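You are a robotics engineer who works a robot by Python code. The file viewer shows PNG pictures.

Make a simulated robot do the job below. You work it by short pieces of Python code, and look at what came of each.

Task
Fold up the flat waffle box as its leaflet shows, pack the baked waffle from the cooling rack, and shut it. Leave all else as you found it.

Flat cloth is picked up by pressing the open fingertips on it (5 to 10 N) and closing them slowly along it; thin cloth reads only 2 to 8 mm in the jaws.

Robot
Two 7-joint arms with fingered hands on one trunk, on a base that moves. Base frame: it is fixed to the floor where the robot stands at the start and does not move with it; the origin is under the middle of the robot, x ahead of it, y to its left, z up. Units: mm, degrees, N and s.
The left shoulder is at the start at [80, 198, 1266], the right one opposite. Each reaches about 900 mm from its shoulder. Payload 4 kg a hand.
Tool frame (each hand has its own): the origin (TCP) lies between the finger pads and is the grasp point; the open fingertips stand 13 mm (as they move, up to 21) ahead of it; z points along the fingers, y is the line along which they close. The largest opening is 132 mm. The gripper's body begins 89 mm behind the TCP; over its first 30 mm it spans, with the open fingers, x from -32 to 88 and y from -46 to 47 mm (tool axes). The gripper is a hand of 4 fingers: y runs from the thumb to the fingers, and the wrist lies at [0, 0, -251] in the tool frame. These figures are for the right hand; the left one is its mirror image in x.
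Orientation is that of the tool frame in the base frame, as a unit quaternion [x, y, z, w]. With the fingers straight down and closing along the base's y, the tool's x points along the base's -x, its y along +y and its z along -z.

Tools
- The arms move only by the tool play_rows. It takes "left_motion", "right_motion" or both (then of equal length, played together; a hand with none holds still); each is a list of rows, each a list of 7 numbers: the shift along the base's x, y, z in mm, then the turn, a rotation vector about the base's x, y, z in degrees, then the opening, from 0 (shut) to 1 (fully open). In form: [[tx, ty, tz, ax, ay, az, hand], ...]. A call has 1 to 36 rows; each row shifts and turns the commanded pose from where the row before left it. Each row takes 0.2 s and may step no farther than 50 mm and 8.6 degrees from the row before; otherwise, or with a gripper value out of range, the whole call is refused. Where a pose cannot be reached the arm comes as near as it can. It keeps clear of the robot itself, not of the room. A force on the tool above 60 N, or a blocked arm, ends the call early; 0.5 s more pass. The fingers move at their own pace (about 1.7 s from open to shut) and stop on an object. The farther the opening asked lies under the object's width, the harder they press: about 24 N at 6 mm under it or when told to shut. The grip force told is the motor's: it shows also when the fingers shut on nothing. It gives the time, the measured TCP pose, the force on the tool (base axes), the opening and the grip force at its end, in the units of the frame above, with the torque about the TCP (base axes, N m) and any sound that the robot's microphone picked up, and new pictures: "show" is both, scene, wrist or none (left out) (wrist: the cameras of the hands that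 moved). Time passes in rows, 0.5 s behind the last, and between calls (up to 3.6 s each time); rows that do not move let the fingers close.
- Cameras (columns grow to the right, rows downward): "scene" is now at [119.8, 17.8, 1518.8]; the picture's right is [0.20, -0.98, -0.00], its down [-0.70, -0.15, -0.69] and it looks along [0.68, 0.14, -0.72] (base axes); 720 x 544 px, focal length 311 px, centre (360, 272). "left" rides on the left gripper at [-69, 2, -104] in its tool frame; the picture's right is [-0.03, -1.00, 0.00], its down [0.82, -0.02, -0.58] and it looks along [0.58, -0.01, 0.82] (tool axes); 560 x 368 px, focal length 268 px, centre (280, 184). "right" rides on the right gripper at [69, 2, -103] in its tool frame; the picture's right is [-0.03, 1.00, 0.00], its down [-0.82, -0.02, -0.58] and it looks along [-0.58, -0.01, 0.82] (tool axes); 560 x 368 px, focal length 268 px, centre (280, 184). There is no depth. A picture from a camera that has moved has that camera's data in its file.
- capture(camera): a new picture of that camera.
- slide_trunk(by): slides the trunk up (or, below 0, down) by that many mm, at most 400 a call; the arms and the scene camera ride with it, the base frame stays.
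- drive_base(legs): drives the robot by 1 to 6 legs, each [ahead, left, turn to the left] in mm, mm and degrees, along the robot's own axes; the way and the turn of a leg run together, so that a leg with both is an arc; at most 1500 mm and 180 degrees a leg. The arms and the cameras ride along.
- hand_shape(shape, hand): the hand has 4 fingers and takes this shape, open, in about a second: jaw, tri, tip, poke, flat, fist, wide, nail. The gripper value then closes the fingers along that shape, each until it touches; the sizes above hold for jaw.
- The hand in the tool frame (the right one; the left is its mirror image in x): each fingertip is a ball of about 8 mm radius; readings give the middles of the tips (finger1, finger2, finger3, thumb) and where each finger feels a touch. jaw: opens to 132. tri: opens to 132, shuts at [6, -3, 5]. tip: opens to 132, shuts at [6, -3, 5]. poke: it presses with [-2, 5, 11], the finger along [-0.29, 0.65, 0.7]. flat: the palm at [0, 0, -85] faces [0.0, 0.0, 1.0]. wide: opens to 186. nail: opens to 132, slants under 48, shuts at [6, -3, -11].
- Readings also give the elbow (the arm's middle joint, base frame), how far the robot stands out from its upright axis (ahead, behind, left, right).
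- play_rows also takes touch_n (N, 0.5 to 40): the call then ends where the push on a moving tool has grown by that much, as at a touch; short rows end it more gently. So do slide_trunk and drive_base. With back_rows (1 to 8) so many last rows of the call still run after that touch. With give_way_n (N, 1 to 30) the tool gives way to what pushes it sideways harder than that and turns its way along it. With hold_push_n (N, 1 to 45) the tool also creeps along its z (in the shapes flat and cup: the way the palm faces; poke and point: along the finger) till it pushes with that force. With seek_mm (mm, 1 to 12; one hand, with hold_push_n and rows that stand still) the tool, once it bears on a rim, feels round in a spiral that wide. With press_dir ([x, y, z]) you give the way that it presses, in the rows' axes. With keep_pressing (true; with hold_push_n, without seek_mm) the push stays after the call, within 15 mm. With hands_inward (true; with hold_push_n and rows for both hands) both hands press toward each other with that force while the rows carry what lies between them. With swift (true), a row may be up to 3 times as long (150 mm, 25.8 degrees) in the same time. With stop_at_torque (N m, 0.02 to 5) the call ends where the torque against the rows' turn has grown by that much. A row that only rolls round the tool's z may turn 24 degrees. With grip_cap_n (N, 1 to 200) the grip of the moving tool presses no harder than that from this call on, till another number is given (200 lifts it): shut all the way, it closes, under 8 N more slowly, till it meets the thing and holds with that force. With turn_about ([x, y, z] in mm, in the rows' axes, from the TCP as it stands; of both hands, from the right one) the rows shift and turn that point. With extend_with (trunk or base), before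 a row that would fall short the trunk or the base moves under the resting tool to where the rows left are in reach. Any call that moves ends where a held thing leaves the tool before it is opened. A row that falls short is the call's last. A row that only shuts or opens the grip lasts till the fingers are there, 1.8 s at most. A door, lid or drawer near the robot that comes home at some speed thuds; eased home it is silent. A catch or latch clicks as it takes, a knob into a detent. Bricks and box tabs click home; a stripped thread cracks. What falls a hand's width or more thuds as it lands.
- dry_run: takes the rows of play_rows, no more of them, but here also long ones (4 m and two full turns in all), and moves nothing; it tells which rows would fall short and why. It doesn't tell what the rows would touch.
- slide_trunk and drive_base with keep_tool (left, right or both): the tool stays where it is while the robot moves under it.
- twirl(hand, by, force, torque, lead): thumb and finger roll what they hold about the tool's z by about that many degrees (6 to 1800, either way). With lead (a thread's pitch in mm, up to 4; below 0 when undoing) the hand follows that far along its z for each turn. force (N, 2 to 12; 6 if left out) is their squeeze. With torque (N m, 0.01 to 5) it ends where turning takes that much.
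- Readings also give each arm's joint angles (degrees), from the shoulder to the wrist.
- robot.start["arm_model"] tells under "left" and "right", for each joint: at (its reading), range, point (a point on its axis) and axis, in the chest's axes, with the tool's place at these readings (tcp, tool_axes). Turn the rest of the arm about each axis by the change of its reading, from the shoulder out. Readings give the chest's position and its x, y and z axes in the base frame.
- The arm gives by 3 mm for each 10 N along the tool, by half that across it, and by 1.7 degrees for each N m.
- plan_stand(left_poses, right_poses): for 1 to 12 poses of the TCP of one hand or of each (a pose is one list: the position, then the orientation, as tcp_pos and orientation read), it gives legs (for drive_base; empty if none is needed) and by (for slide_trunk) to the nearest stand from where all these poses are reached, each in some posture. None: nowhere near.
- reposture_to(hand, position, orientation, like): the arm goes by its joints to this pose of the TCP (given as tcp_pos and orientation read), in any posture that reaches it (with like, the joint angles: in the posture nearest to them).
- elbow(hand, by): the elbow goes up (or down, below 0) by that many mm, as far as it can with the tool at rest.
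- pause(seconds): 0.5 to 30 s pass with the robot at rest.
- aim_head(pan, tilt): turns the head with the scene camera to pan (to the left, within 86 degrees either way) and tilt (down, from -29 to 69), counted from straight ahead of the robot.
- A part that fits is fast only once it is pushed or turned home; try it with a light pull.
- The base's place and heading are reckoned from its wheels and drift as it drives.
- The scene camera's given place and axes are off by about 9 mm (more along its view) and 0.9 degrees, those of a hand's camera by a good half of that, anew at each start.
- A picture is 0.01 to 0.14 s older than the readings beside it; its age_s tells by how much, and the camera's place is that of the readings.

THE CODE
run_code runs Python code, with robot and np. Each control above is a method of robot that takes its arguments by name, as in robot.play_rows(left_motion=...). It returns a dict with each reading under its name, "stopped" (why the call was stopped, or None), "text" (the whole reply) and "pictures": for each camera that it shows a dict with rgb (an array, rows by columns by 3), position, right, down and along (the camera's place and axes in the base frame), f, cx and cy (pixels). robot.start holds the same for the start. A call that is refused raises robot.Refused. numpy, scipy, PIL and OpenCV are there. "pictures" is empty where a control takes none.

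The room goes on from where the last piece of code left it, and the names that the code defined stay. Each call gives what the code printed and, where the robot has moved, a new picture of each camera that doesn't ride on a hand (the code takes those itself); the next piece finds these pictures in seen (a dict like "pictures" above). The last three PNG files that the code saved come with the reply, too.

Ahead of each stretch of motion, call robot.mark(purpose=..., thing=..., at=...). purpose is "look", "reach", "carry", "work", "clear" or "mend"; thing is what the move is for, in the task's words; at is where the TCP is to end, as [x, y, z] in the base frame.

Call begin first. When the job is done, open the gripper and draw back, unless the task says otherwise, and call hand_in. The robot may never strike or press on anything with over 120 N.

Request:
begin()

```text
The code runs in /workdir/runs/start0.
time: 0.0
left_tcp_pos: [445.8, 113.0, 923.6]
left_orientation: [0.0, 1.0, 0.0, -0.001]
left_force: [-0.6, 0.3, -0.3]
left_torque: [0.01, -0.02, 0.0]
left_grip_width: 131.8
left_grasp_force: 0.1
left_shape: jaw
left_fingertips: [[-17.9, 74.1, 5.1], [18.2, 74.1, 4.8], [17.9, -74.3, 4.8], [-18.3, -73.9, 4.4]]
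left_joint angles: [-13.2, -27.3, 87.8, 57.4, 106.4, 163.2, -150.4]
left_elbow: [164.5, 178.7, 1065.1]
right_tcp_pos: [399.1, -227.1, 926.3]
right_orientation: [0.0, 1.0, 0.0, 0.0]
right_force: [1.5, -0.1, -0.2]
right_torque: [0.01, 0.0, -0.02]
right_grip_width: 132.0
right_grasp_force: 0.0
right_shape: jaw
right_fingertips: [[17.7, 73.6, 5.5], [-17.4, 74.1, 5.0], [-18.3, -74.0, 4.6], [18.3, -73.3, 4.7]]
right_joint angles: [5.4, -45.3, 95.2, 68.3, 105.8, 163.9, 10.4]
right_elbow: [111.5, -203.0, 1065.3]
trunk travel left (down, up): [-675.0, 165.0]
robot x, y, heading: [4.0, 1.7, -0.1]
stands out: [540.0, 275.0, 279.0, 311.0]
chest position: [2.1, -0.2, 1265.2]
chest axes: [[1.0, 0.0, -0.0014], [0.0, 1.0, 0.0002], [0.0014, -0.0002, 1.0]]
head pan, tilt: [11.7, 45.9]
at 0 s; pictures: scene
```

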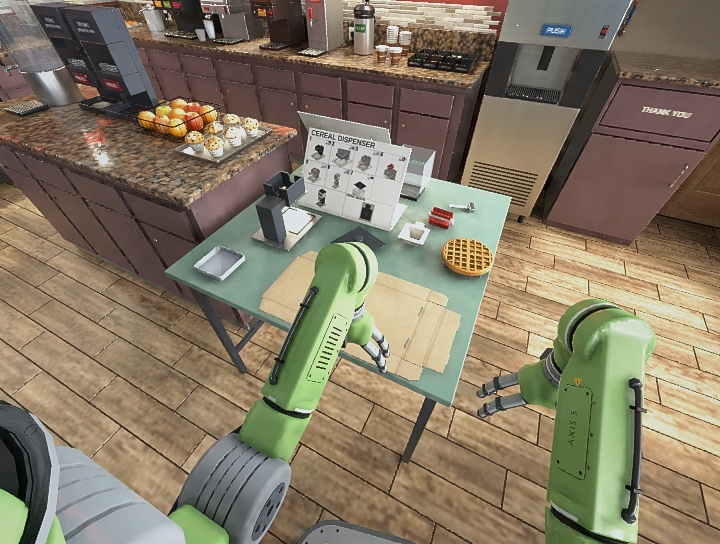

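```python
from PIL import Image
import cv2, json
print(robot.start.keys())
for k,v in robot.start.items():
    if k not in('pictures',): print(k, str(v)[:3000])
def save(p,name,scale=1,crop=None):
    a=p['rgb'] if isinstance(p,dict) else p
    if crop: a=a[crop[1]:crop[3],crop[0]:crop[2]]
    im=Image.fromarray(a.astype(np.uint8))
    if scale!=1: im=im.resize((int(im.width*scale),int(im.height*scale)),Image.LANCZOS)
    im.save(name)
s=robot.capture(camera='scene')
print(s.keys())
S0=s['pictures']['scene']
print({k:v for k,v in S0.items() if k!='rgb'})
save(S0,'a.png',3.5,(150,90,530,430))
l=robot.capture(camera='left')['pictures']['left']; r=robot.capture(camera='right')['pictures']['right']
save(l,'l.png',2); save(r,'r.png',2)
```

```text
dict_keys(['stopped', 'text', 'time', 'left_tcp_pos', 'left_orientation', 'left_force', 'left_torque', 'left_grip_width', 'left_grasp_force', 'left_shape', 'left_fingertips', 'left_joint angles', 'left_elbow', 'right_tcp_pos', 'right_orientation', 'right_force', 'right_torque', 'right_grip_width', 'right_grasp_force', 'right_shape', 'right_fingertips', 'right_joint angles', 'right_elbow', 'trunk travel left (down, up)', 'robot x, y, heading', 'stands out', 'chest position', 'chest axes', 'head pan, tilt', 'pictures', 'arm_model'])
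stopped None
text time: 0.0
left_tcp_pos: [445.8, 113.0, 923.6]
left_orientation: [0.0, 1.0, 0.0, -0.001]
left_force: [-0.6, 0.3, -0.3]
left_torque: [0.01, -0.02, 0.0]
left_grip_width: 131.8
left_grasp_force: 0.1
left_shape: jaw
left_fingertips: [[-17.9, 74.1, 5.1], [18.2, 74.1, 4.8], [17.9, -74.3, 4.8], [-18.3, -73.9, 4.4]]
left_joint angles: [-13.2, -27.3, 87.8, 57.4, 106.4, 163.2, -150.4]
left_elbow: [164.5, 178.7, 1065.1]
right_tcp_pos: [399.1, -227.1, 926.3]
right_orientation: [0.0, 1.0, 0.0, 0.0]
right_force: [1.5, -0.1, -0.2]
right_torque: [0.01, 0.0, -0.02]
right_grip_width: 132.0
right_grasp_force: 0.0
right_shape: jaw
right_fingertips: [[17.7, 73.6, 5.5], [-17.4, 74.1, 5.0], [-18.3, -74.0, 4.6], [18.3, -73.3, 4.7]]
right_joint angles: [5.4, -45.3, 95.2, 68.3, 105.8, 163.9, 10.4]
right_elbow: [111.5, -203.0, 1065.3]
trunk travel left (down, up): [-675.0, 165.0]
robot x, y, heading: [4.0, 1.7, -0.1]
stands out: [540.0, 275.0, 279.0, 311.0]
chest position: [2.1, -0.2, 1265.2]
chest axes: [[1.0, 0.0, -0.0014], [0.0, 1.0, 0.0002], [0.0014, -0.0002, 1.0]]
head pan, tilt: [11.7, 45.9]
time 0.0
left_tcp_pos [445.8, 113.0, 923.6]
left_orientation [0.0, 1.0, 0.0, -0.001]
left_force [-0.6, 0.3, -0.3]
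left_torque [0.01, -0.02, 0.0]
left_grip_width 131.8
left_grasp_force 0.1
left_shape jaw
left_fingertips [[-17.9, 74.1, 5.1], [18.2, 74.1, 4.8], [17.9, -74.3, 4.8], [-18.3, -73.9, 4.4]]
left_joint angles [-13.2, -27.3, 87.8, 57.4, 106.4, 163.2, -150.4]
left_elbow [164.5, 178.7, 1065.1]
right_tcp_pos [399.1, -227.1, 926.3]
right_orientation [0.0, 1.0, 0.0, 0.0]
right_force [1.5, -0.1, -0.2]
right_torque [0.01, 0.0, -0.02]
right_grip_width 132.0
right_grasp_force 0.0
right_shape jaw
right_fingertips [[17.7, 73.6, 5.5], [-17.4, 74.1, 5.0], [-18.3, -74.0, 4.6], [18.3, -73.3, 4.7]]
right_joint angles [5.4, -45.3, 95.2, 68.3, 105.8, 163.9, 10.4]
right_elbow [111.5, -203.0, 1065.3]
trunk travel left (down, up) [-675.0, 165.0]
robot x, y, heading [4.0, 1.7, -0.1]
stands out [540.0, 275.0, 279.0, 311.0]
chest position [2.1, -0.2, 1265.2]
chest axes [[1.0, 0.0, -0.0014], [0.0, 1.0, 0.0002], [0.0014, -0.0002, 1.0]]
head pan, tilt [11.7, 45.9]
arm_model {'left': {'at': [-13.17, -27.26, 87.77, 57.41, 106.4, 163.24, -150.42], 'range': [[-107.0, 107.0], [-66.0, 124.0], [-26.0, 95.0], [2.0, 147.0], [-164.0, 164.0], [-164.0, 164.0], [-172.0, 172.0]], 'point': [[78.1, 197.8, 100.3], [78.2, 197.8, 0.2], [3.5, 215.3, -149.2], [163.2, 178.0, -200.3], [263.6, 154.5, -186.2], [442.0, 112.7, -88.8], [442.1, 112.7, -158.8]], 'axis': [[-0.0014, 0.0002, 1.0], [-0.2278, -0.9737, -0.0001], [-0.2278, -0.9737, -0.0001], [-0.2278, -0.9737, -0.0001], [-0.8597, 0.2012, -0.4695], [-0.7541, 0.4275, 0.4986], [-0.0019, 0.0002, 1.0]], 'slides': [False, False, False, False, False, False, False], 'tcp': [442.5, 112.7, -340.2], 'tool_axes': [[-1.0, -0.0001, -0.0019], [-0.0001, 1.0, -0.0002], [0.0019, -0.0002, -1.0]]}, 'right': {'at': [5.43, -45.3, 95.16, 68.3, 105.82, 163.87, 10.38], 'range': [[-107.0, 107.0], [-66.0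, 124.0], [-26.0, 95.0], [2.0, 147.0], [-164.0, 164.0], [-164.0, 164.0], [-172.0, 172.0]], 'point': [[78.1, -197.2, 100.3], [78.2, -197.2, 0.3], [-40.4, -186.0, -118.0], [110.6, -200.3, -198.5], [213.2, -210.1, -184.1], [395.2, -227.4, -85.9], [395.4, -227.4, -155.9]], 'axis': [[0.0014, -0.0002, -1.0], [-0.0946, -0.9955, 0.0001], [-0.0946, -0.9955, 0.0001], [-0.0946, -0.9955, 0.0001], [0.877, -0.0833, 0.4732], [0.8534, 0.156, -0.4973], [0.0034, -0.0004, -1.0]], 'slides': [False, False, False, False, False, False, False], 'tcp': [396.0, -227.5, -337.2], 'tool_axes': [[-1.0, -0.0001, -0.0034], [-0.0001, 1.0, -0.0004], [0.0034, -0.0004, -1.0]]}}
dict_keys(['stopped', 'text', 'taken', 'pictures'])
{'position': array([ 119.8,   17.8, 1518.8]), 'right': array([ 2.029e-01, -9.792e-01, -5.000e-04]), 'down': array([-0.7043, -0.1456, -0.6948]), 'along': array([ 0.6803,  0.1413, -0.7192]), 'f': 311.1, 'cx': 360.0, 'cy': 272.0, 'age_s': 0.131}
at 0 s; pictures: a.png, l.png, r.png
```

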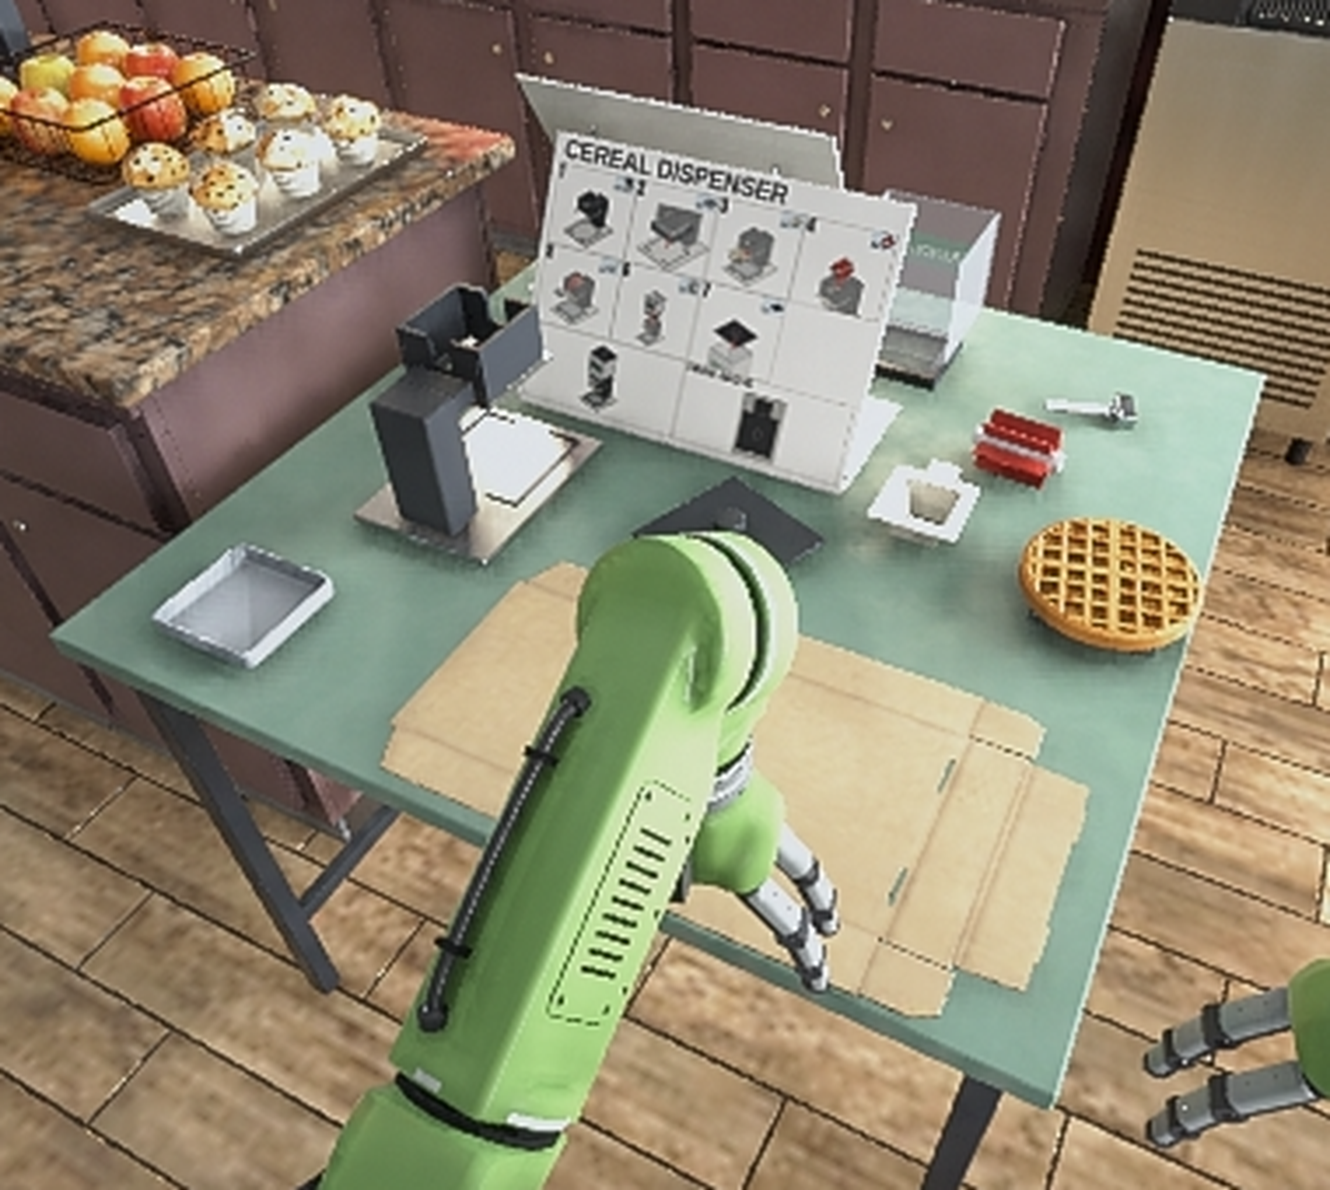

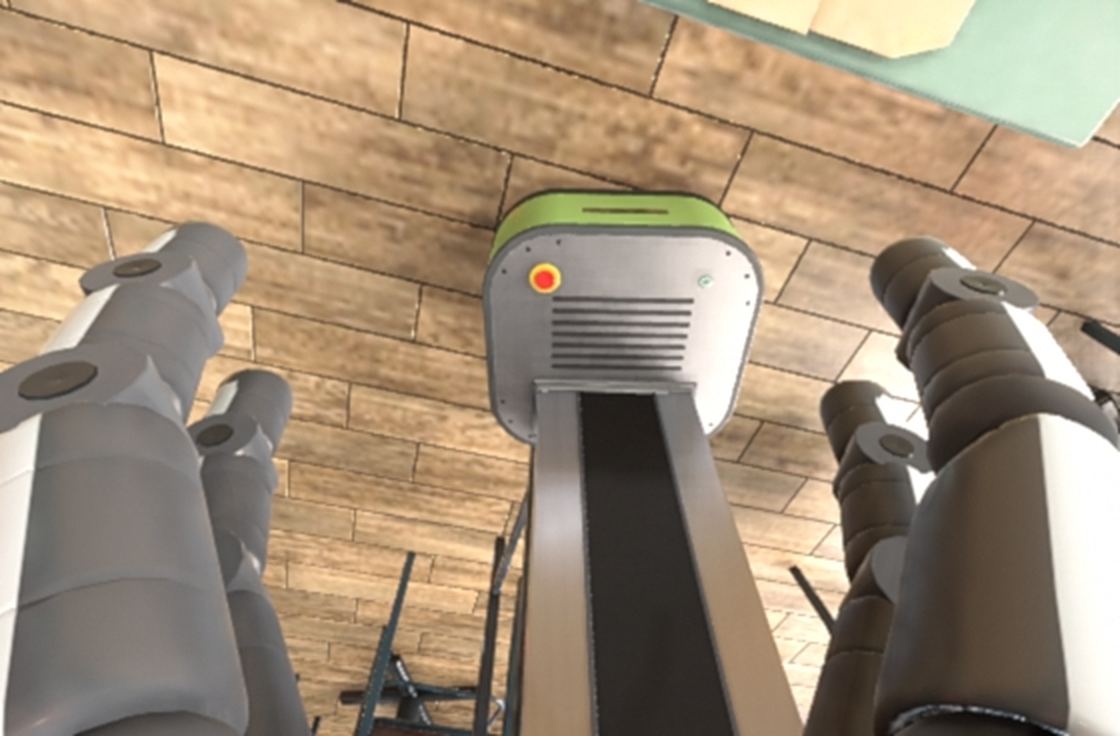

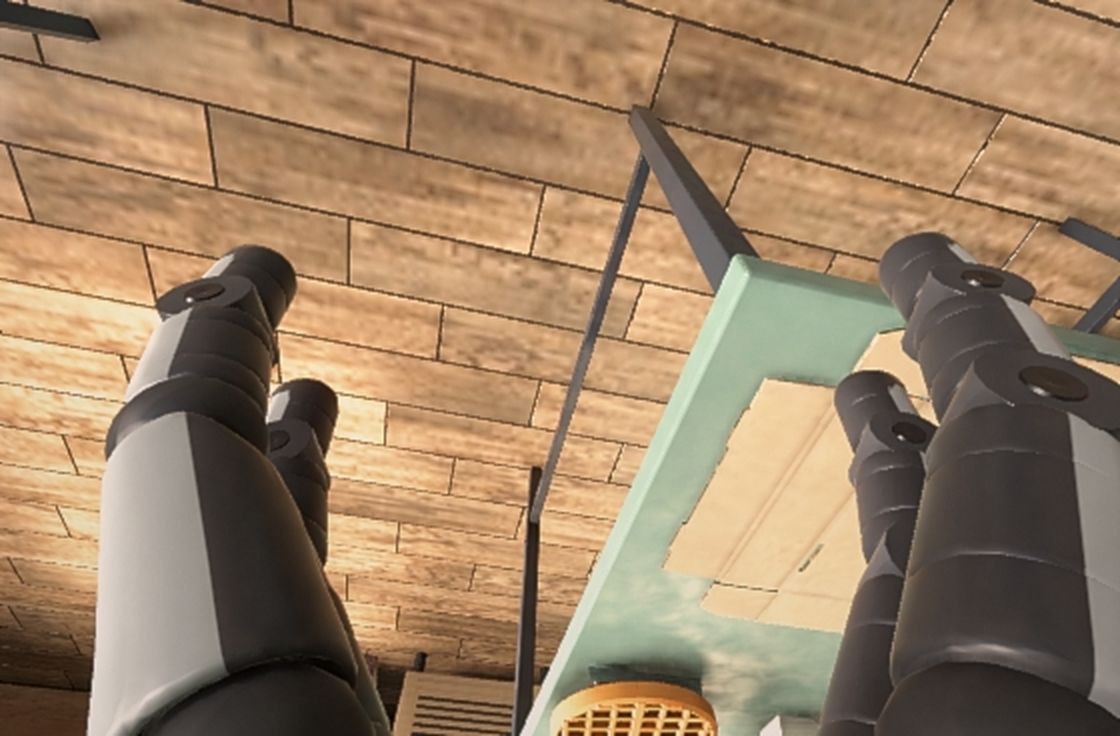

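```python
def ray(p,u,v):
    d=np.array(p['along'])+np.array(p['right'])*(u-p['cx'])/p['f']+np.array(p['down'])*(v-p['cy'])/p['f']
    return np.array(p['position'],float),d/np.linalg.norm(d)
def onz(p,u,v,z):
    o,d=ray(p,u,v); return o+d*(z-o[2])/d[2]
def tri(obs):
    A=np.zeros((3,3));b=np.zeros(3)
    for p,u,v in obs:
        o,d=ray(p,u,v);M=np.eye(3)-np.outer(d,d);A+=M;b+=M@o
    x=np.linalg.solve(A,b)
    return x,[round(float(np.linalg.norm(np.cross(x-ray(p,u,v)[0],ray(p,u,v)[1]))),1) for p,u,v in obs]
def proj(p,X):
    d=np.array(X,float)-p['position']; z=d@p['along']
    return np.array([p['cx']+p['f']*(d@p['right'])/z,p['cy']+p['f']*(d@p['down'])/z])
np.set_printoptions(precision=1,suppress=True,linewidth=160)
L0,R0=l,r
print(tri([(S0,451.5,404),(R0,368,128.5),(L0,541,72)]))
print(tri([(S0,451.5,404),(R0,368,128.5)]))
print(tri([(S0,150+1086/3.5,90+789/3.5),(R0,666/2,568/2)]))
print(tri([(S0,150+1026/3.5,90+990/3.5),(R0,765/2,379/2)]))
save(S0,'a.png',7,(280,95,450,245))
save(S0,'b.png',2)
```

```text
(array([ 454.2, -135.8,  755.2]), [4.0, 5.8, 5.6])
(array([ 444.9, -136.1,  770. ]), [0.5, 0.5])
(array([ 698.4, -154.3,  784.7]), [3.7, 3.7])
(array([ 512.9, -112.3,  785.3]), [0.0, 0.0])
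at 0 s; pictures: a.png, b.png
```

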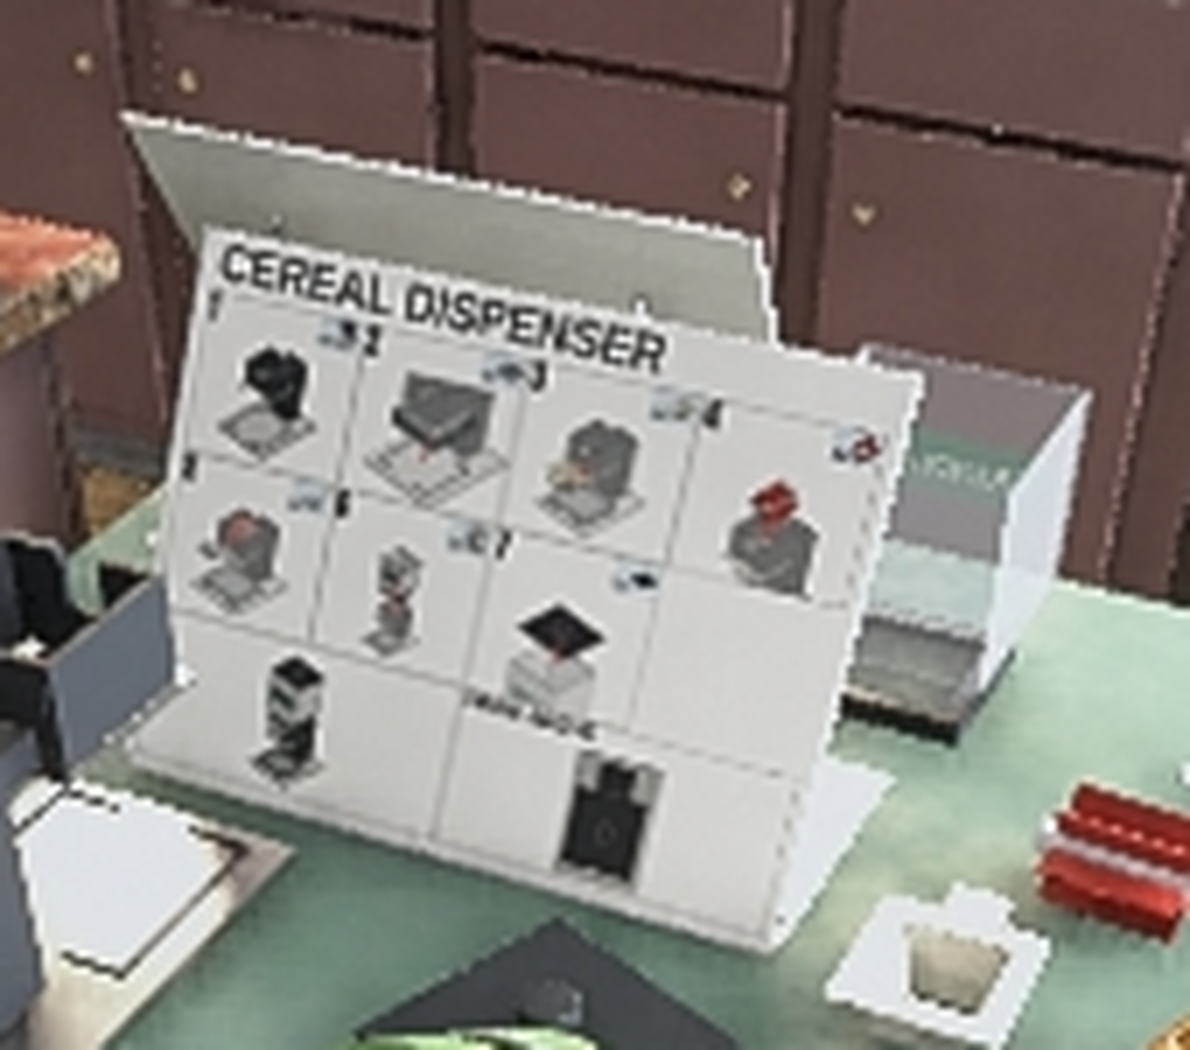

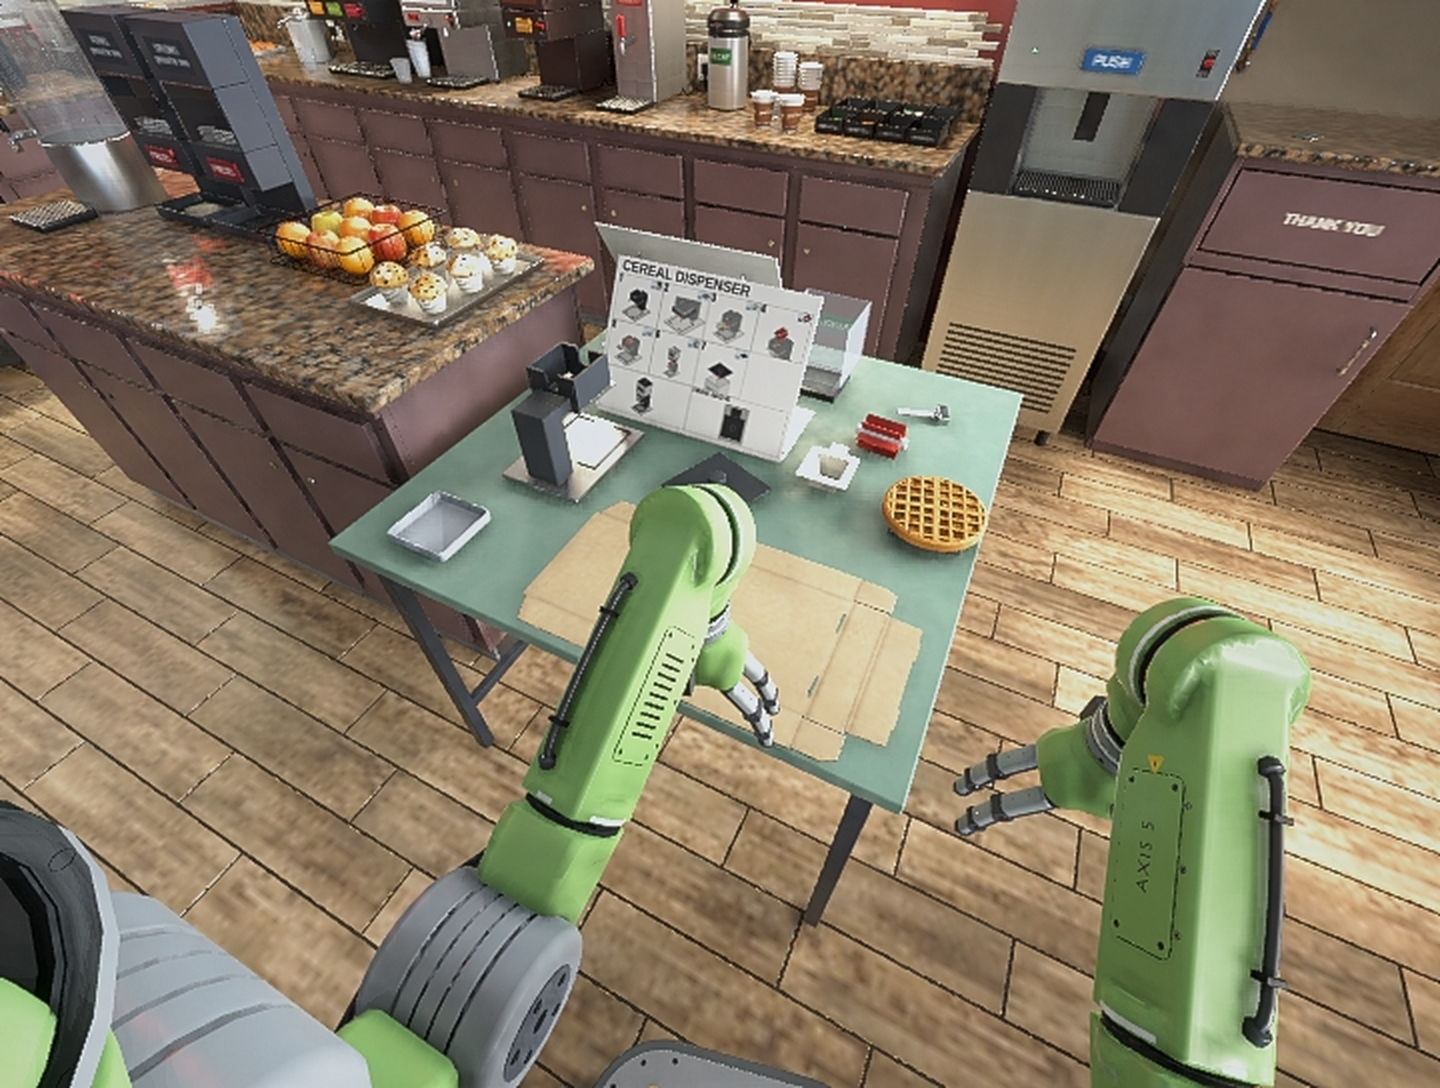

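```python
def topdown(p,z,x0,x1,y0,y1,res=1.0,grid=100,name=None):
    # picture: up = +x, left = +y
    xs=np.arange(x1,x0,-res); ys=np.arange(y1,y0,-res)
    X,Y=np.meshgrid(xs,ys,indexing='ij')
    D=np.stack([X,Y,np.full_like(X,z)],-1)-p['position']
    zz=D@p['along']
    U=(p['cx']+p['f']*(D@p['right'])/zz).astype(np.float32); V=(p['cy']+p['f']*(D@p['down'])/zz).astype(np.float32)
    U[zz<=0]=-10
    im=cv2.remap(np.ascontiguousarray(p['rgb']),U-0.5,V-0.5,cv2.INTER_CUBIC)
    if grid:
        ov=im.copy()
        for x in np.arange(np.ceil(x0/grid)*grid,x1,grid):
            r_=int((x1-x)/res); cv2.line(ov,(0,r_),(im.shape[1],r_),(0,0,255),1); cv2.putText(im,str(int(x)),(2,r_-2),0,0.45,(255,255,0),1);cv2.putText(ov,str(int(x)),(2,r_-2),0,0.45,(255,255,0),1)
        for y in np.arange(np.ceil(y0/grid)*grid,y1,grid):
            c=int((y1-y)/res); cv2.line(ov,(c,0),(c,im.shape[0]),(0,0,255),1); cv2.putText(im,str(int(y)),(c+2,12),0,0.45,(255,255,0),1);cv2.putText(ov,str(int(y)),(c+2,12),0,0.45,(255,255,0),1)
        im=cv2.addWeighted(im,0.7,ov,0.3,0)
    if name: Image.fromarray(im).save(name)
    return im
topdown(S0,765,300,1700,-500,1100,1.3,name='a.png')
topdown(S0,0,-200,3000,-2000,2000,3.5,grid=500,name='b.png')
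for n,(u,v) in dict(nl=(166,272),nr=(451.5,404),fr=(511,197.5),lfL=(299,204),lfR=(390,230)).items(): print(n,onz(S0,u,v,765))
```

```text
nl [700.5 806.2 765. ]
nr [ 447.7 -137.2  765. ]
fr [1411.1 -389.9  765. ]
lfL [1175.6  503.   765. ]
lfR [1077.9   98.   765. ]
at 0 s; pictures: a.png, b.png
```

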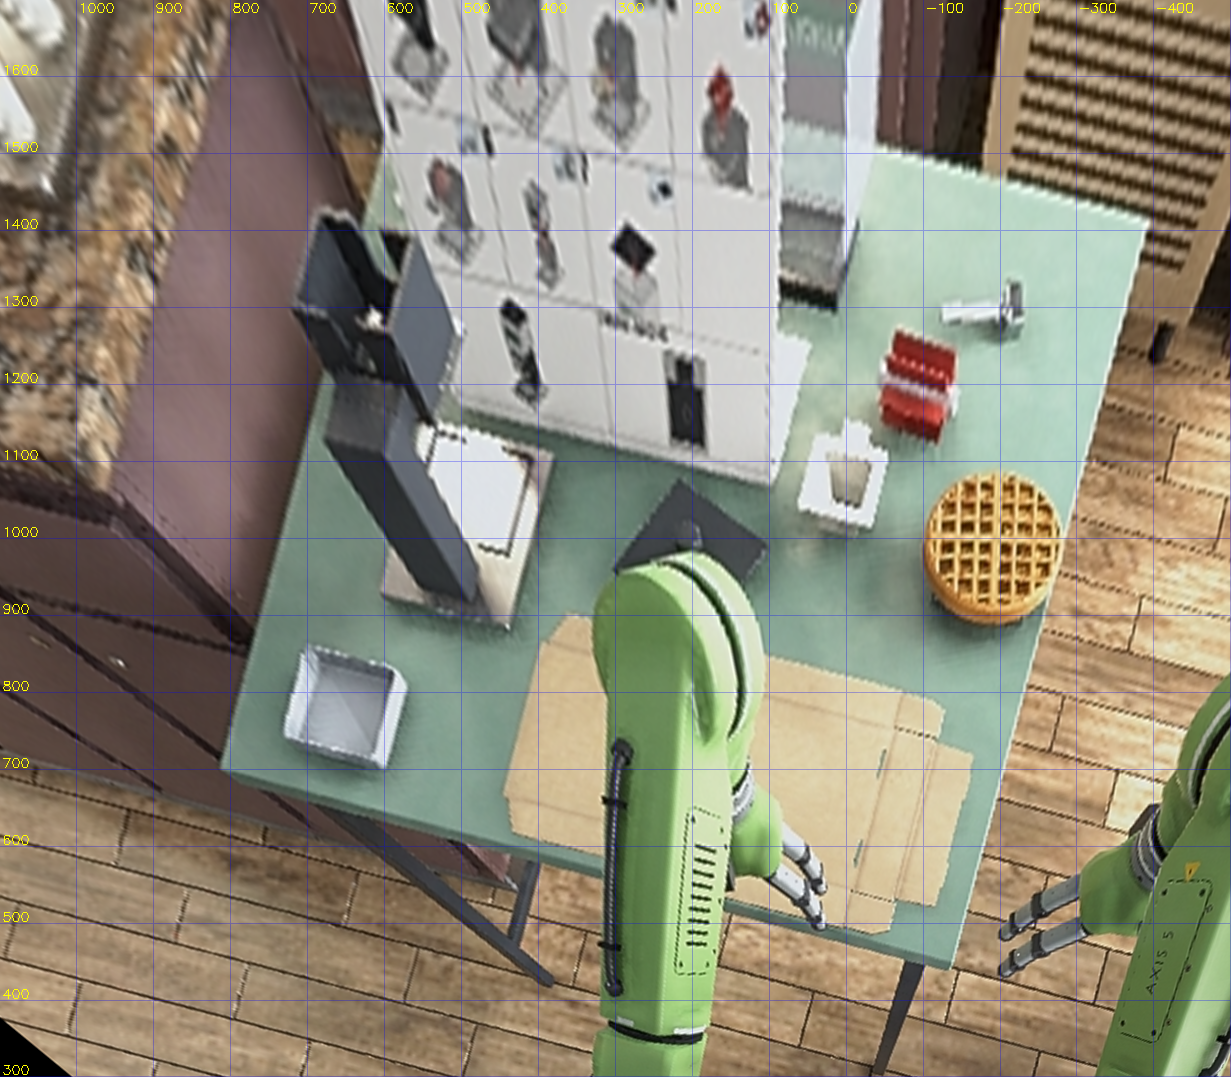

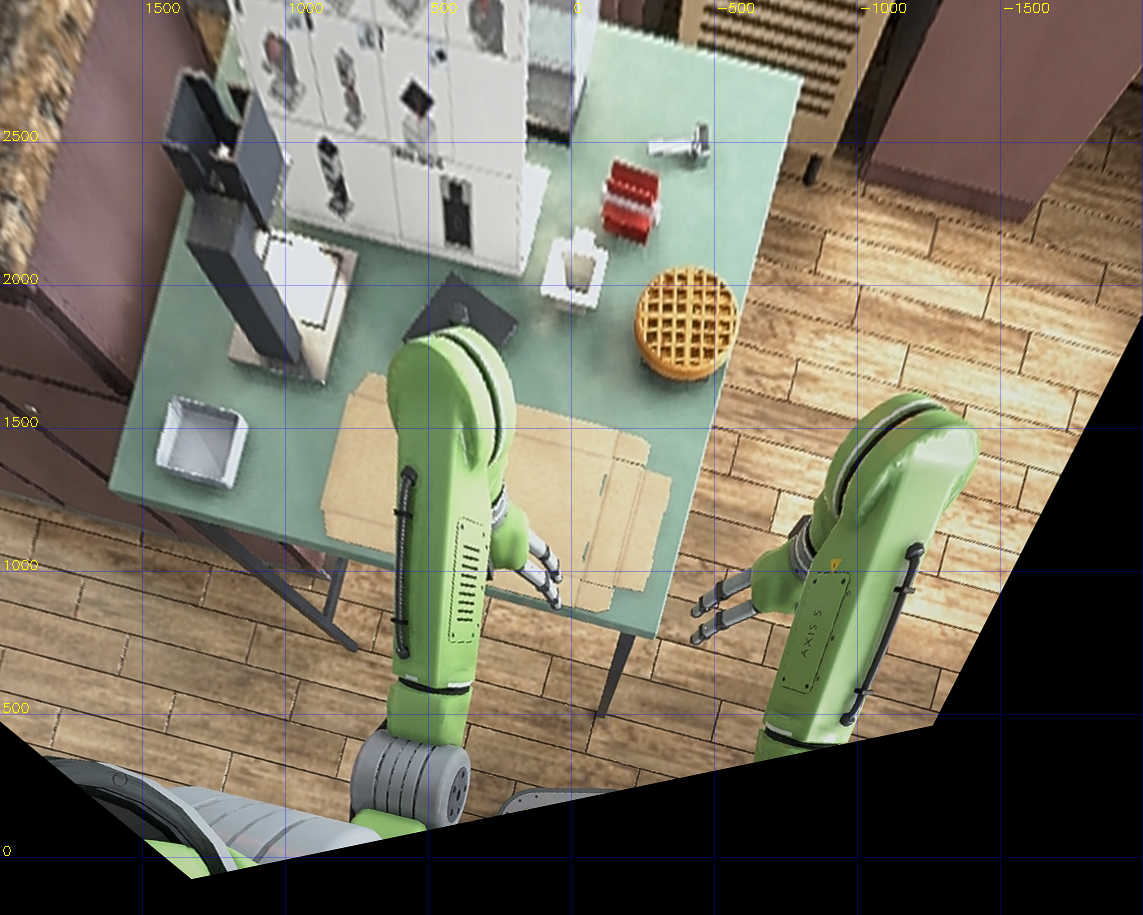

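```python
for z in (950,1000,1030,1060,1100):
    a=onz(S0,309.5,128,z);b=onz(S0,411.5,148.3,z);c=onz(S0,297.7,111.7,z);d=onz(S0,388.6,129.3,z)
    print(z,a,b,np.linalg.norm(a-b).round(),c,d,np.linalg.norm(c-d).round())
robot.mark(purpose='look',thing='leaflet',at=[399,-227,926])
s=robot.aim_head(pan=-50,tilt=38)
S1=s['pictures']['scene']
save(S1,'a.png',2)
topdown(S1,0,-800,3000,-2500,1000,3.5,grid=500,name='b.png')
```

```text
950 [1512.6  543.9  950. ] [1395.9   65.4  950. ] 492.0 [1699.1  667.4  950. ] [1571.1  185.5  950. ] 499.0
1000 [1390.1  497.6 1000. ] [1283.8   61.2 1000. ] 449.0 [1560.2  610.3 1000. ] [1443.5  170.7 1000. ] 455.0
1030 [1316.7  469.9 1030. ] [1216.5   58.7 1030. ] 423.0 [1477.   576.1 1030. ] [1367.   161.9 1030. ] 429.0
1060 [1243.2  442.1 1060. ] [1149.1   56.2 1060. ] 397.0 [1393.7  541.8 1060. ] [1290.5  153.  1060. ] 402.0
1100 [1145.3  405.1 1100. ] [1059.4   52.9 1100. ] 363.0 [1282.6  496.1 1100. ] [1188.4  141.2 1100. ] 367.0
at 2 s; pictures: scene, a.png, b.png
```

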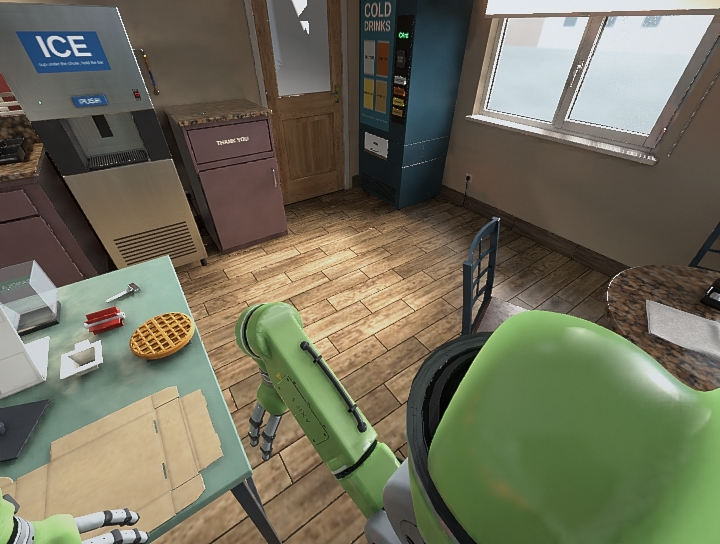

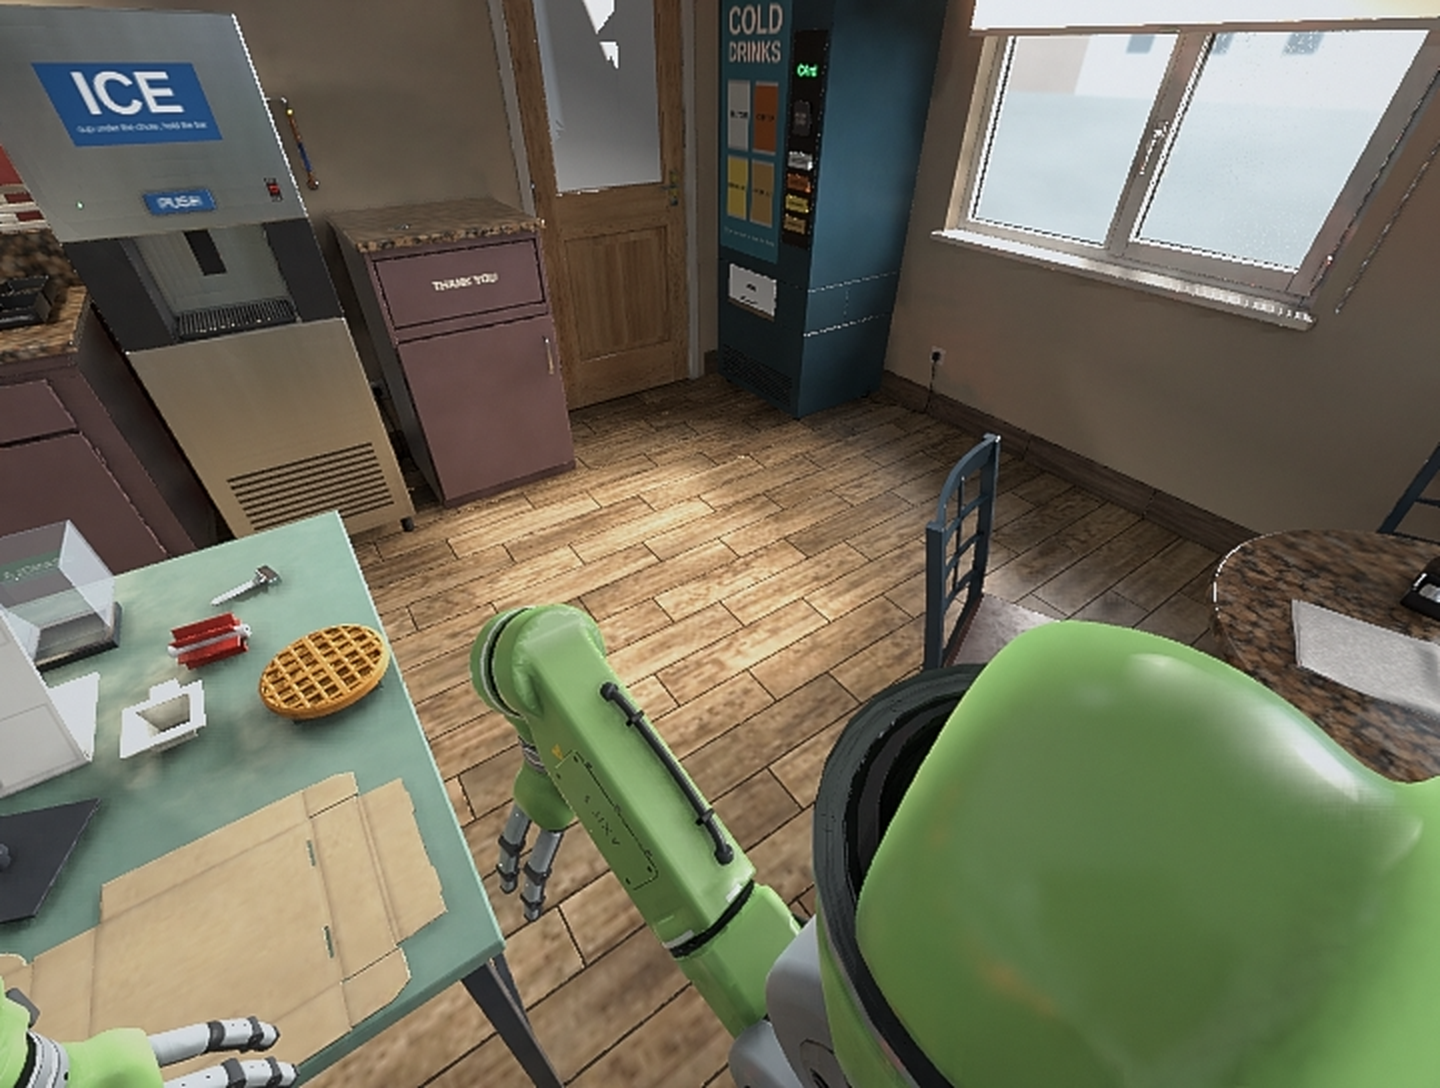

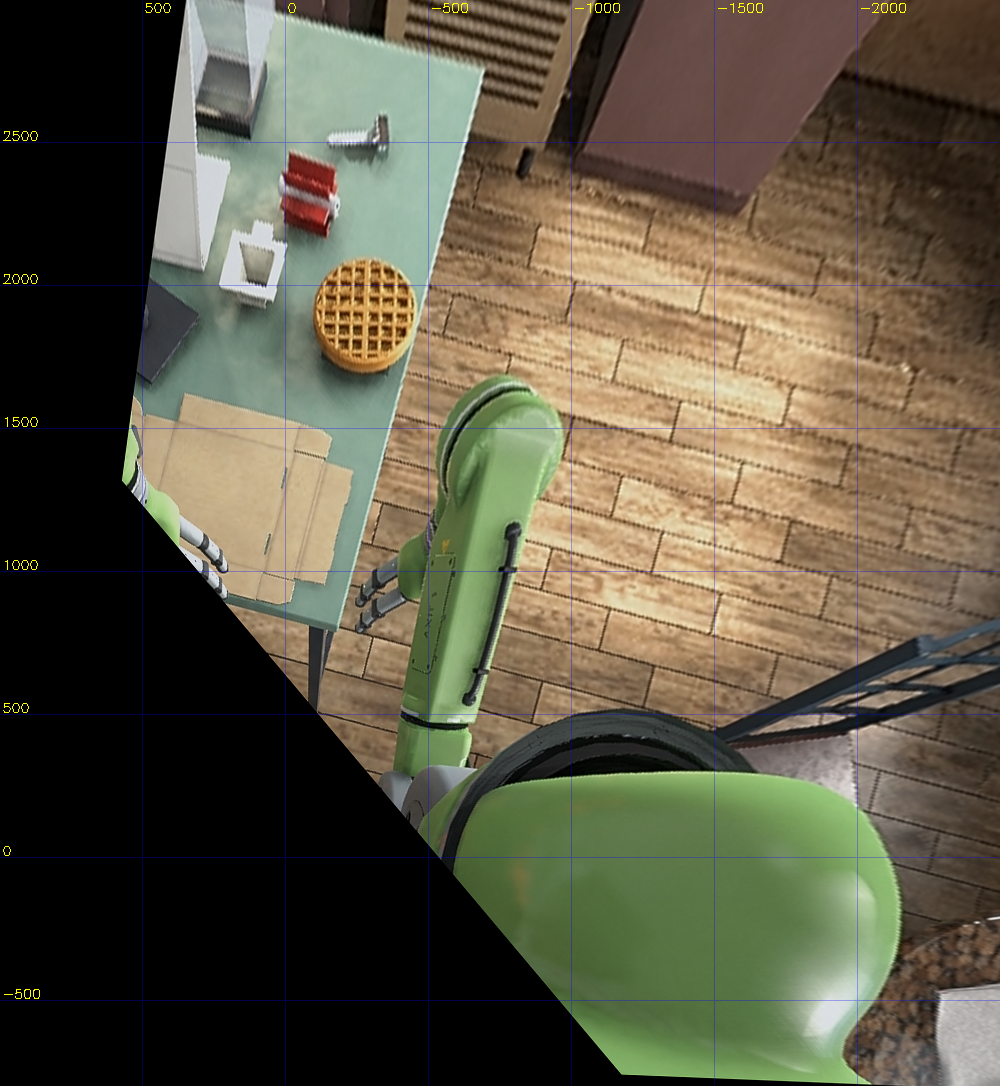

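```python
th=np.radians(-14.9); U=np.array([np.cos(th),np.sin(th),0]); V=np.array([-np.sin(th),np.cos(th),0])
def uv(p): return np.array([p@U,p@V,p[2]])
for z in (850,950,1050):
    print(z,uv(onz(S1,467,263,z)),uv(onz(S1,497,218,z)))
print('seat',uv(onz(S1,490,298,470)),uv(onz(S1,475,332,470)))
print('ice',uv(onz(S1,203,266,0)),'bin',uv(onz(S1,222,252,0)),uv(onz(S1,288,234,0)))
print('counter top edge',uv(onz(S0,467,90,900)),uv(onz(S0,300,60,900)))
print('island',uv(onz(S0,297,132,900)),uv(onz(S0,186,206,900)))
print('table',uv(onz(S1,251,472,765)),uv(onz(S1,169,255,765)))
print(tri([(S0,511,197.5),(S1,169,255)]),tri([(S0,451.5,404),(S1,251.5,473)]))
save(S1,'a.png',5,(0,290,260,544))
```

```text
850 [ 640.5 -903.   850. ] [  791.9 -1291.5   850. ]
950 [ 562.7 -777.5  950. ] [  691.9 -1109.    950. ]
1050 [ 484.9 -652.  1050. ] [ 591.9 -926.5 1050. ]
seat [  674.4 -1239.2   470. ] [ 573.  -997.6  470. ]
ice [2513.6 -165.2    0. ] bin [2630.9 -350.9    0. ] [2580. -949.    0.]
counter top edge [2388.2  428.1  900. ] [2562.4 1819.6  900. ]
island [1359.4 1018.4  900. ] [ 660.2 1000.6  900. ]
table [465.8  -5.6 765. ] [1479.1   -6.4  765. ]
(array([1325.3, -362.6,  819.5]), [3.8, 3.8]) (array([ 409.4, -119.5,  849. ]), [1.6, 1.6])
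at 2 s; pictures: a.png
```

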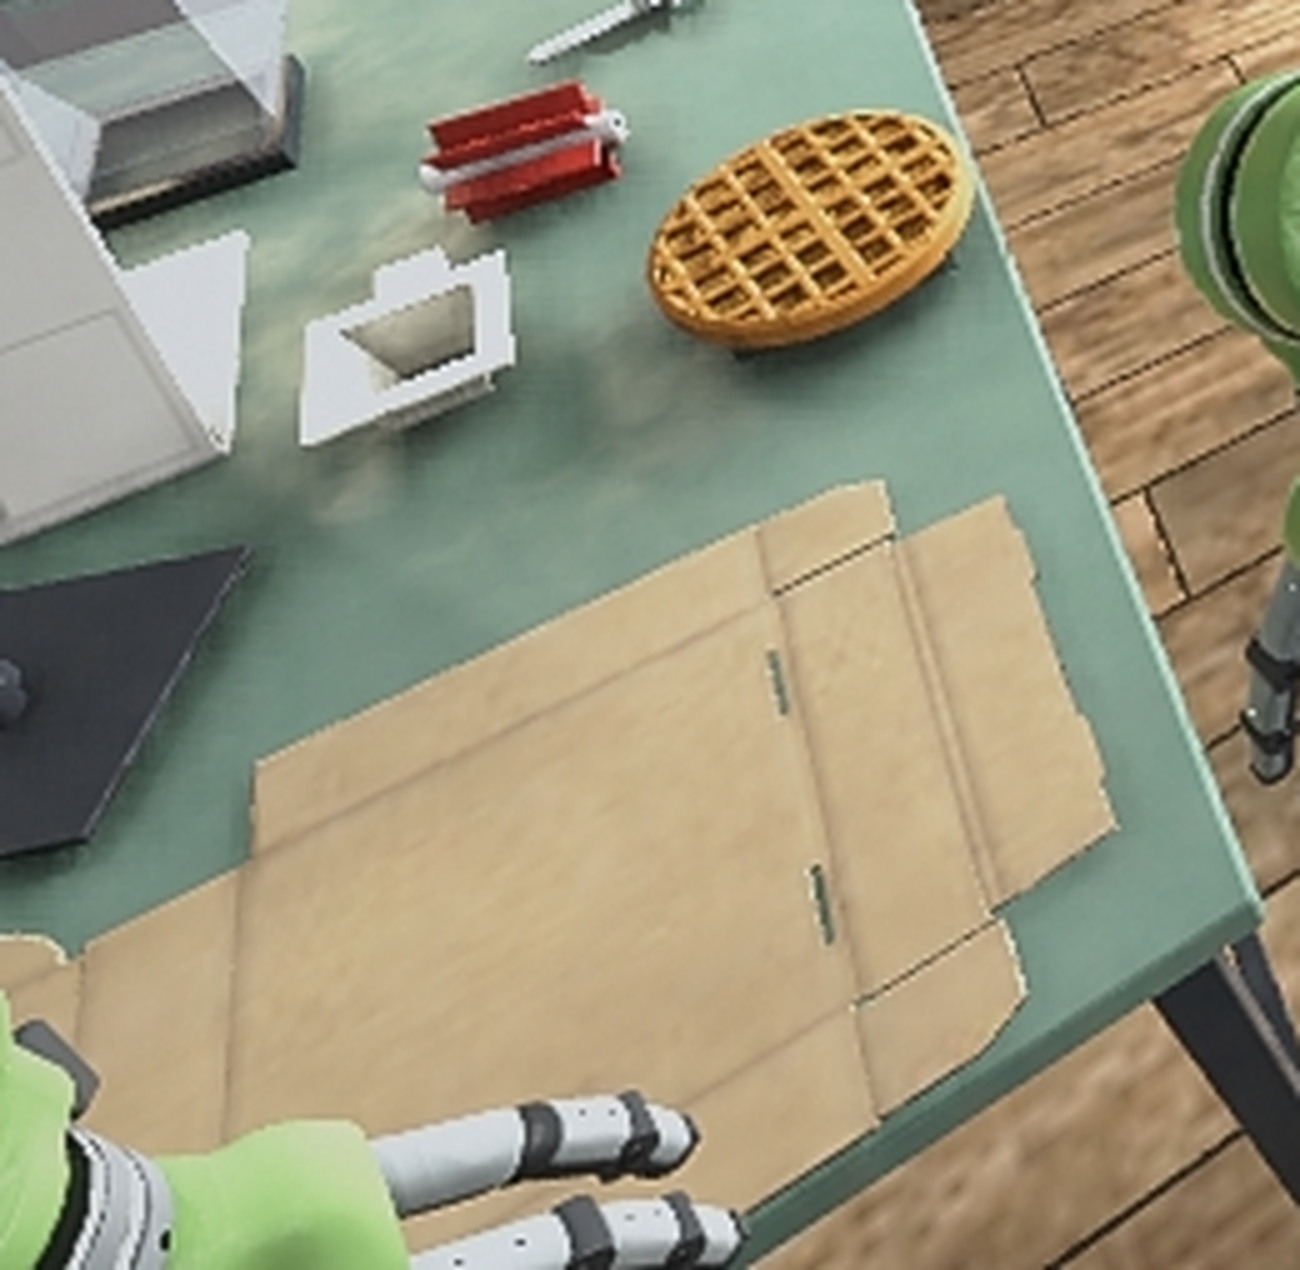

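```python
print(uv(onz(R0,48,18,0)),uv(onz(R0,0,8,0)),uv(onz(R0,0,8,400)))
print([uv(onz(R0,u,v,0)).round() for u,v in [(0,0),(280,0),(0,100),(0,200)]])
print([uv(onz(L0,u,v,0)).round() for u,v in [(541,163),(560,180),(550,200),(396,283),(560,0),(560,100)]])
print('round table',uv(onz(S1,608,290,750)))
for z in (860,900,940): print('counter',uv(onz(S0,468,86,z)),uv(onz(S0,300,63,z)),uv(onz(S0,140,42,z)), uv(onz(S1,38,178,z)))
print(S1['position'])
```

```text
[ 614.5 -858.5    0. ] [  620.7 -1001.9     0. ] [ 525.2 -665.1  400. ]
[array([ 597., -994.,    0.]), array([ 389., -130.,    0.]), array([  952., -1108.,     0.]), array([ 1503., -1284.,     0.])]
[array([  205., -1047.,     0.]), array([  156., -1208.,     0.]), array([   48., -1264.,     0.]), array([-770., -892.,    0.]), array([ 701., -611.,    0.]), array([ 451., -885.,    0.])]
round table [  296.3 -1330.2   750. ]
counter [2627.7  467.3  860. ] [2635.4 1875.9  860. ] [2615.4 3842.3  860. ] [2574.1  462.8  860. ]
counter [2474.9  441.9  900. ] [2482.1 1764.9  900. ] [2463.3 3611.9  900. ] [2427.4  432.4  900. ]
counter [2322.1  416.4  940. ] [2328.9 1653.9  940. ] [2311.3 3381.5  940. ] [2280.6  402.   940. ]
[  94.2  -74.2 1531.7]
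at 2 s; pictures: none, as the robot has not moved
```

```python
def leg(p0,p1):
    # poses (u,v,heading deg) -> body twist
    h=np.radians(p0[2]); d=np.array([p1[0]-p0[0],p1[1]-p0[1]])
    d=np.array([[np.cos(h),np.sin(h)],[-np.sin(h),np.cos(h)]])@d
    t=np.radians(p1[2]-p0[2])
    if abs(t)>1e-4:
        M=np.array([[np.sin(t),-(1-np.cos(t))],[1-np.cos(t),np.sin(t)]])/t
        d=np.linalg.solve(M,d)
    return [round(float(d[0]),1),round(float(d[1]),1),round(float(np.degrees(t)),2)]
def baseuv(s):
    x,y,h=s['robot x, y, heading']; p=uv(np.array([x,y,0.])); return (p[0],p[1],h-np.degrees(th))
def legs(ps): return [leg(a,b) for a,b in zip(ps[:-1],ps[1:])]
def frombase(p,loc):
    h=np.radians(p[2]); u=p[0]+loc[0]*np.cos(h)-loc[1]*np.sin(h); v=p[1]+loc[0]*np.sin(h)+loc[1]*np.cos(h)
    return (u*U+v*V+np.array([0,0,loc[2]])).round().tolist()
p0=baseuv(s); print(p0)
L=legs([p0,(140,-420,0),(1560,-420,0)]); print(L)
robot.mark(purpose='look',thing='leaflet',at=frombase((1560,-420,0),(399,-227,926)))
robot.aim_head(pan=45,tilt=35)
s=robot.drive_base(legs=L)
print(s['text']); print(baseuv(s))
S2=s['pictures']['scene']; save(S2,'a.png',2)
```

```text
(np.float64(3.4283785689223336), np.float64(2.6713705074650447), np.float64(14.800000000000002))
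[[81.2, -438.0, -14.8], [1420.0, 0.0, 0.0]]
time: 14.3
left_tcp_pos: [1855.3, -830.3, 923.4]
left_orientation: [0.142, 0.99, 0.001, 0.0]
left_force: [0.5, 0.6, -0.4]
left_torque: [-0.03, -0.02, 0.0]
left_grip_width: 131.8
left_grasp_force: 0.1
left_shape: jaw
left_fingertips: [[-17.9, 74.1, 5.1], [18.2, 74.1, 4.8], [17.9, -74.3, 4.8], [-18.3, -73.9, 4.4]]
left_joint angles: [-13.2, -27.5, 88.0, 57.4, 106.3, 163.3, -150.5]
left_elbow: [1606.4, -687.9, 1065.3]
right_tcp_pos: [1715.5, -1144.6, 926.3]
right_orientation: [0.142, 0.99, 0.0, -0.001]
right_force: [-0.2, 0.0, -0.1]
right_torque: [0.0, 0.0, 0.02]
right_grip_width: 132.0
right_grasp_force: 0.0
right_shape: jaw
right_fingertips: [[17.7, 73.6, 5.5], [-17.4, 74.1, 5.0], [-18.3, -74.0, 4.6], [18.3, -73.3, 4.7]]
right_joint angles: [5.4, -45.5, 95.4, 68.3, 105.8, 163.9, 10.3]
right_elbow: [1447.6, -1038.6, 1065.7]
trunk travel left (down, up): [-675.0, 165.0]
robot x, y, heading: [1395.2, -814.9, -16.1]
stands out: [540.0, 275.0, 279.0, 311.0]
chest position: [1399.0, -815.7, 1265.0]
chest axes: [[0.9596, -0.2813, -0.0019], [0.2813, 0.9596, 0.0002], [0.0017, -0.0007, 1.0]]
head pan, tilt: [45.0, 35.1]
(np.float64(1557.8254190108808), np.float64(-428.748194029519), np.float64(-1.1999999999999993))
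at 14 s; pictures: scene, a.png
```

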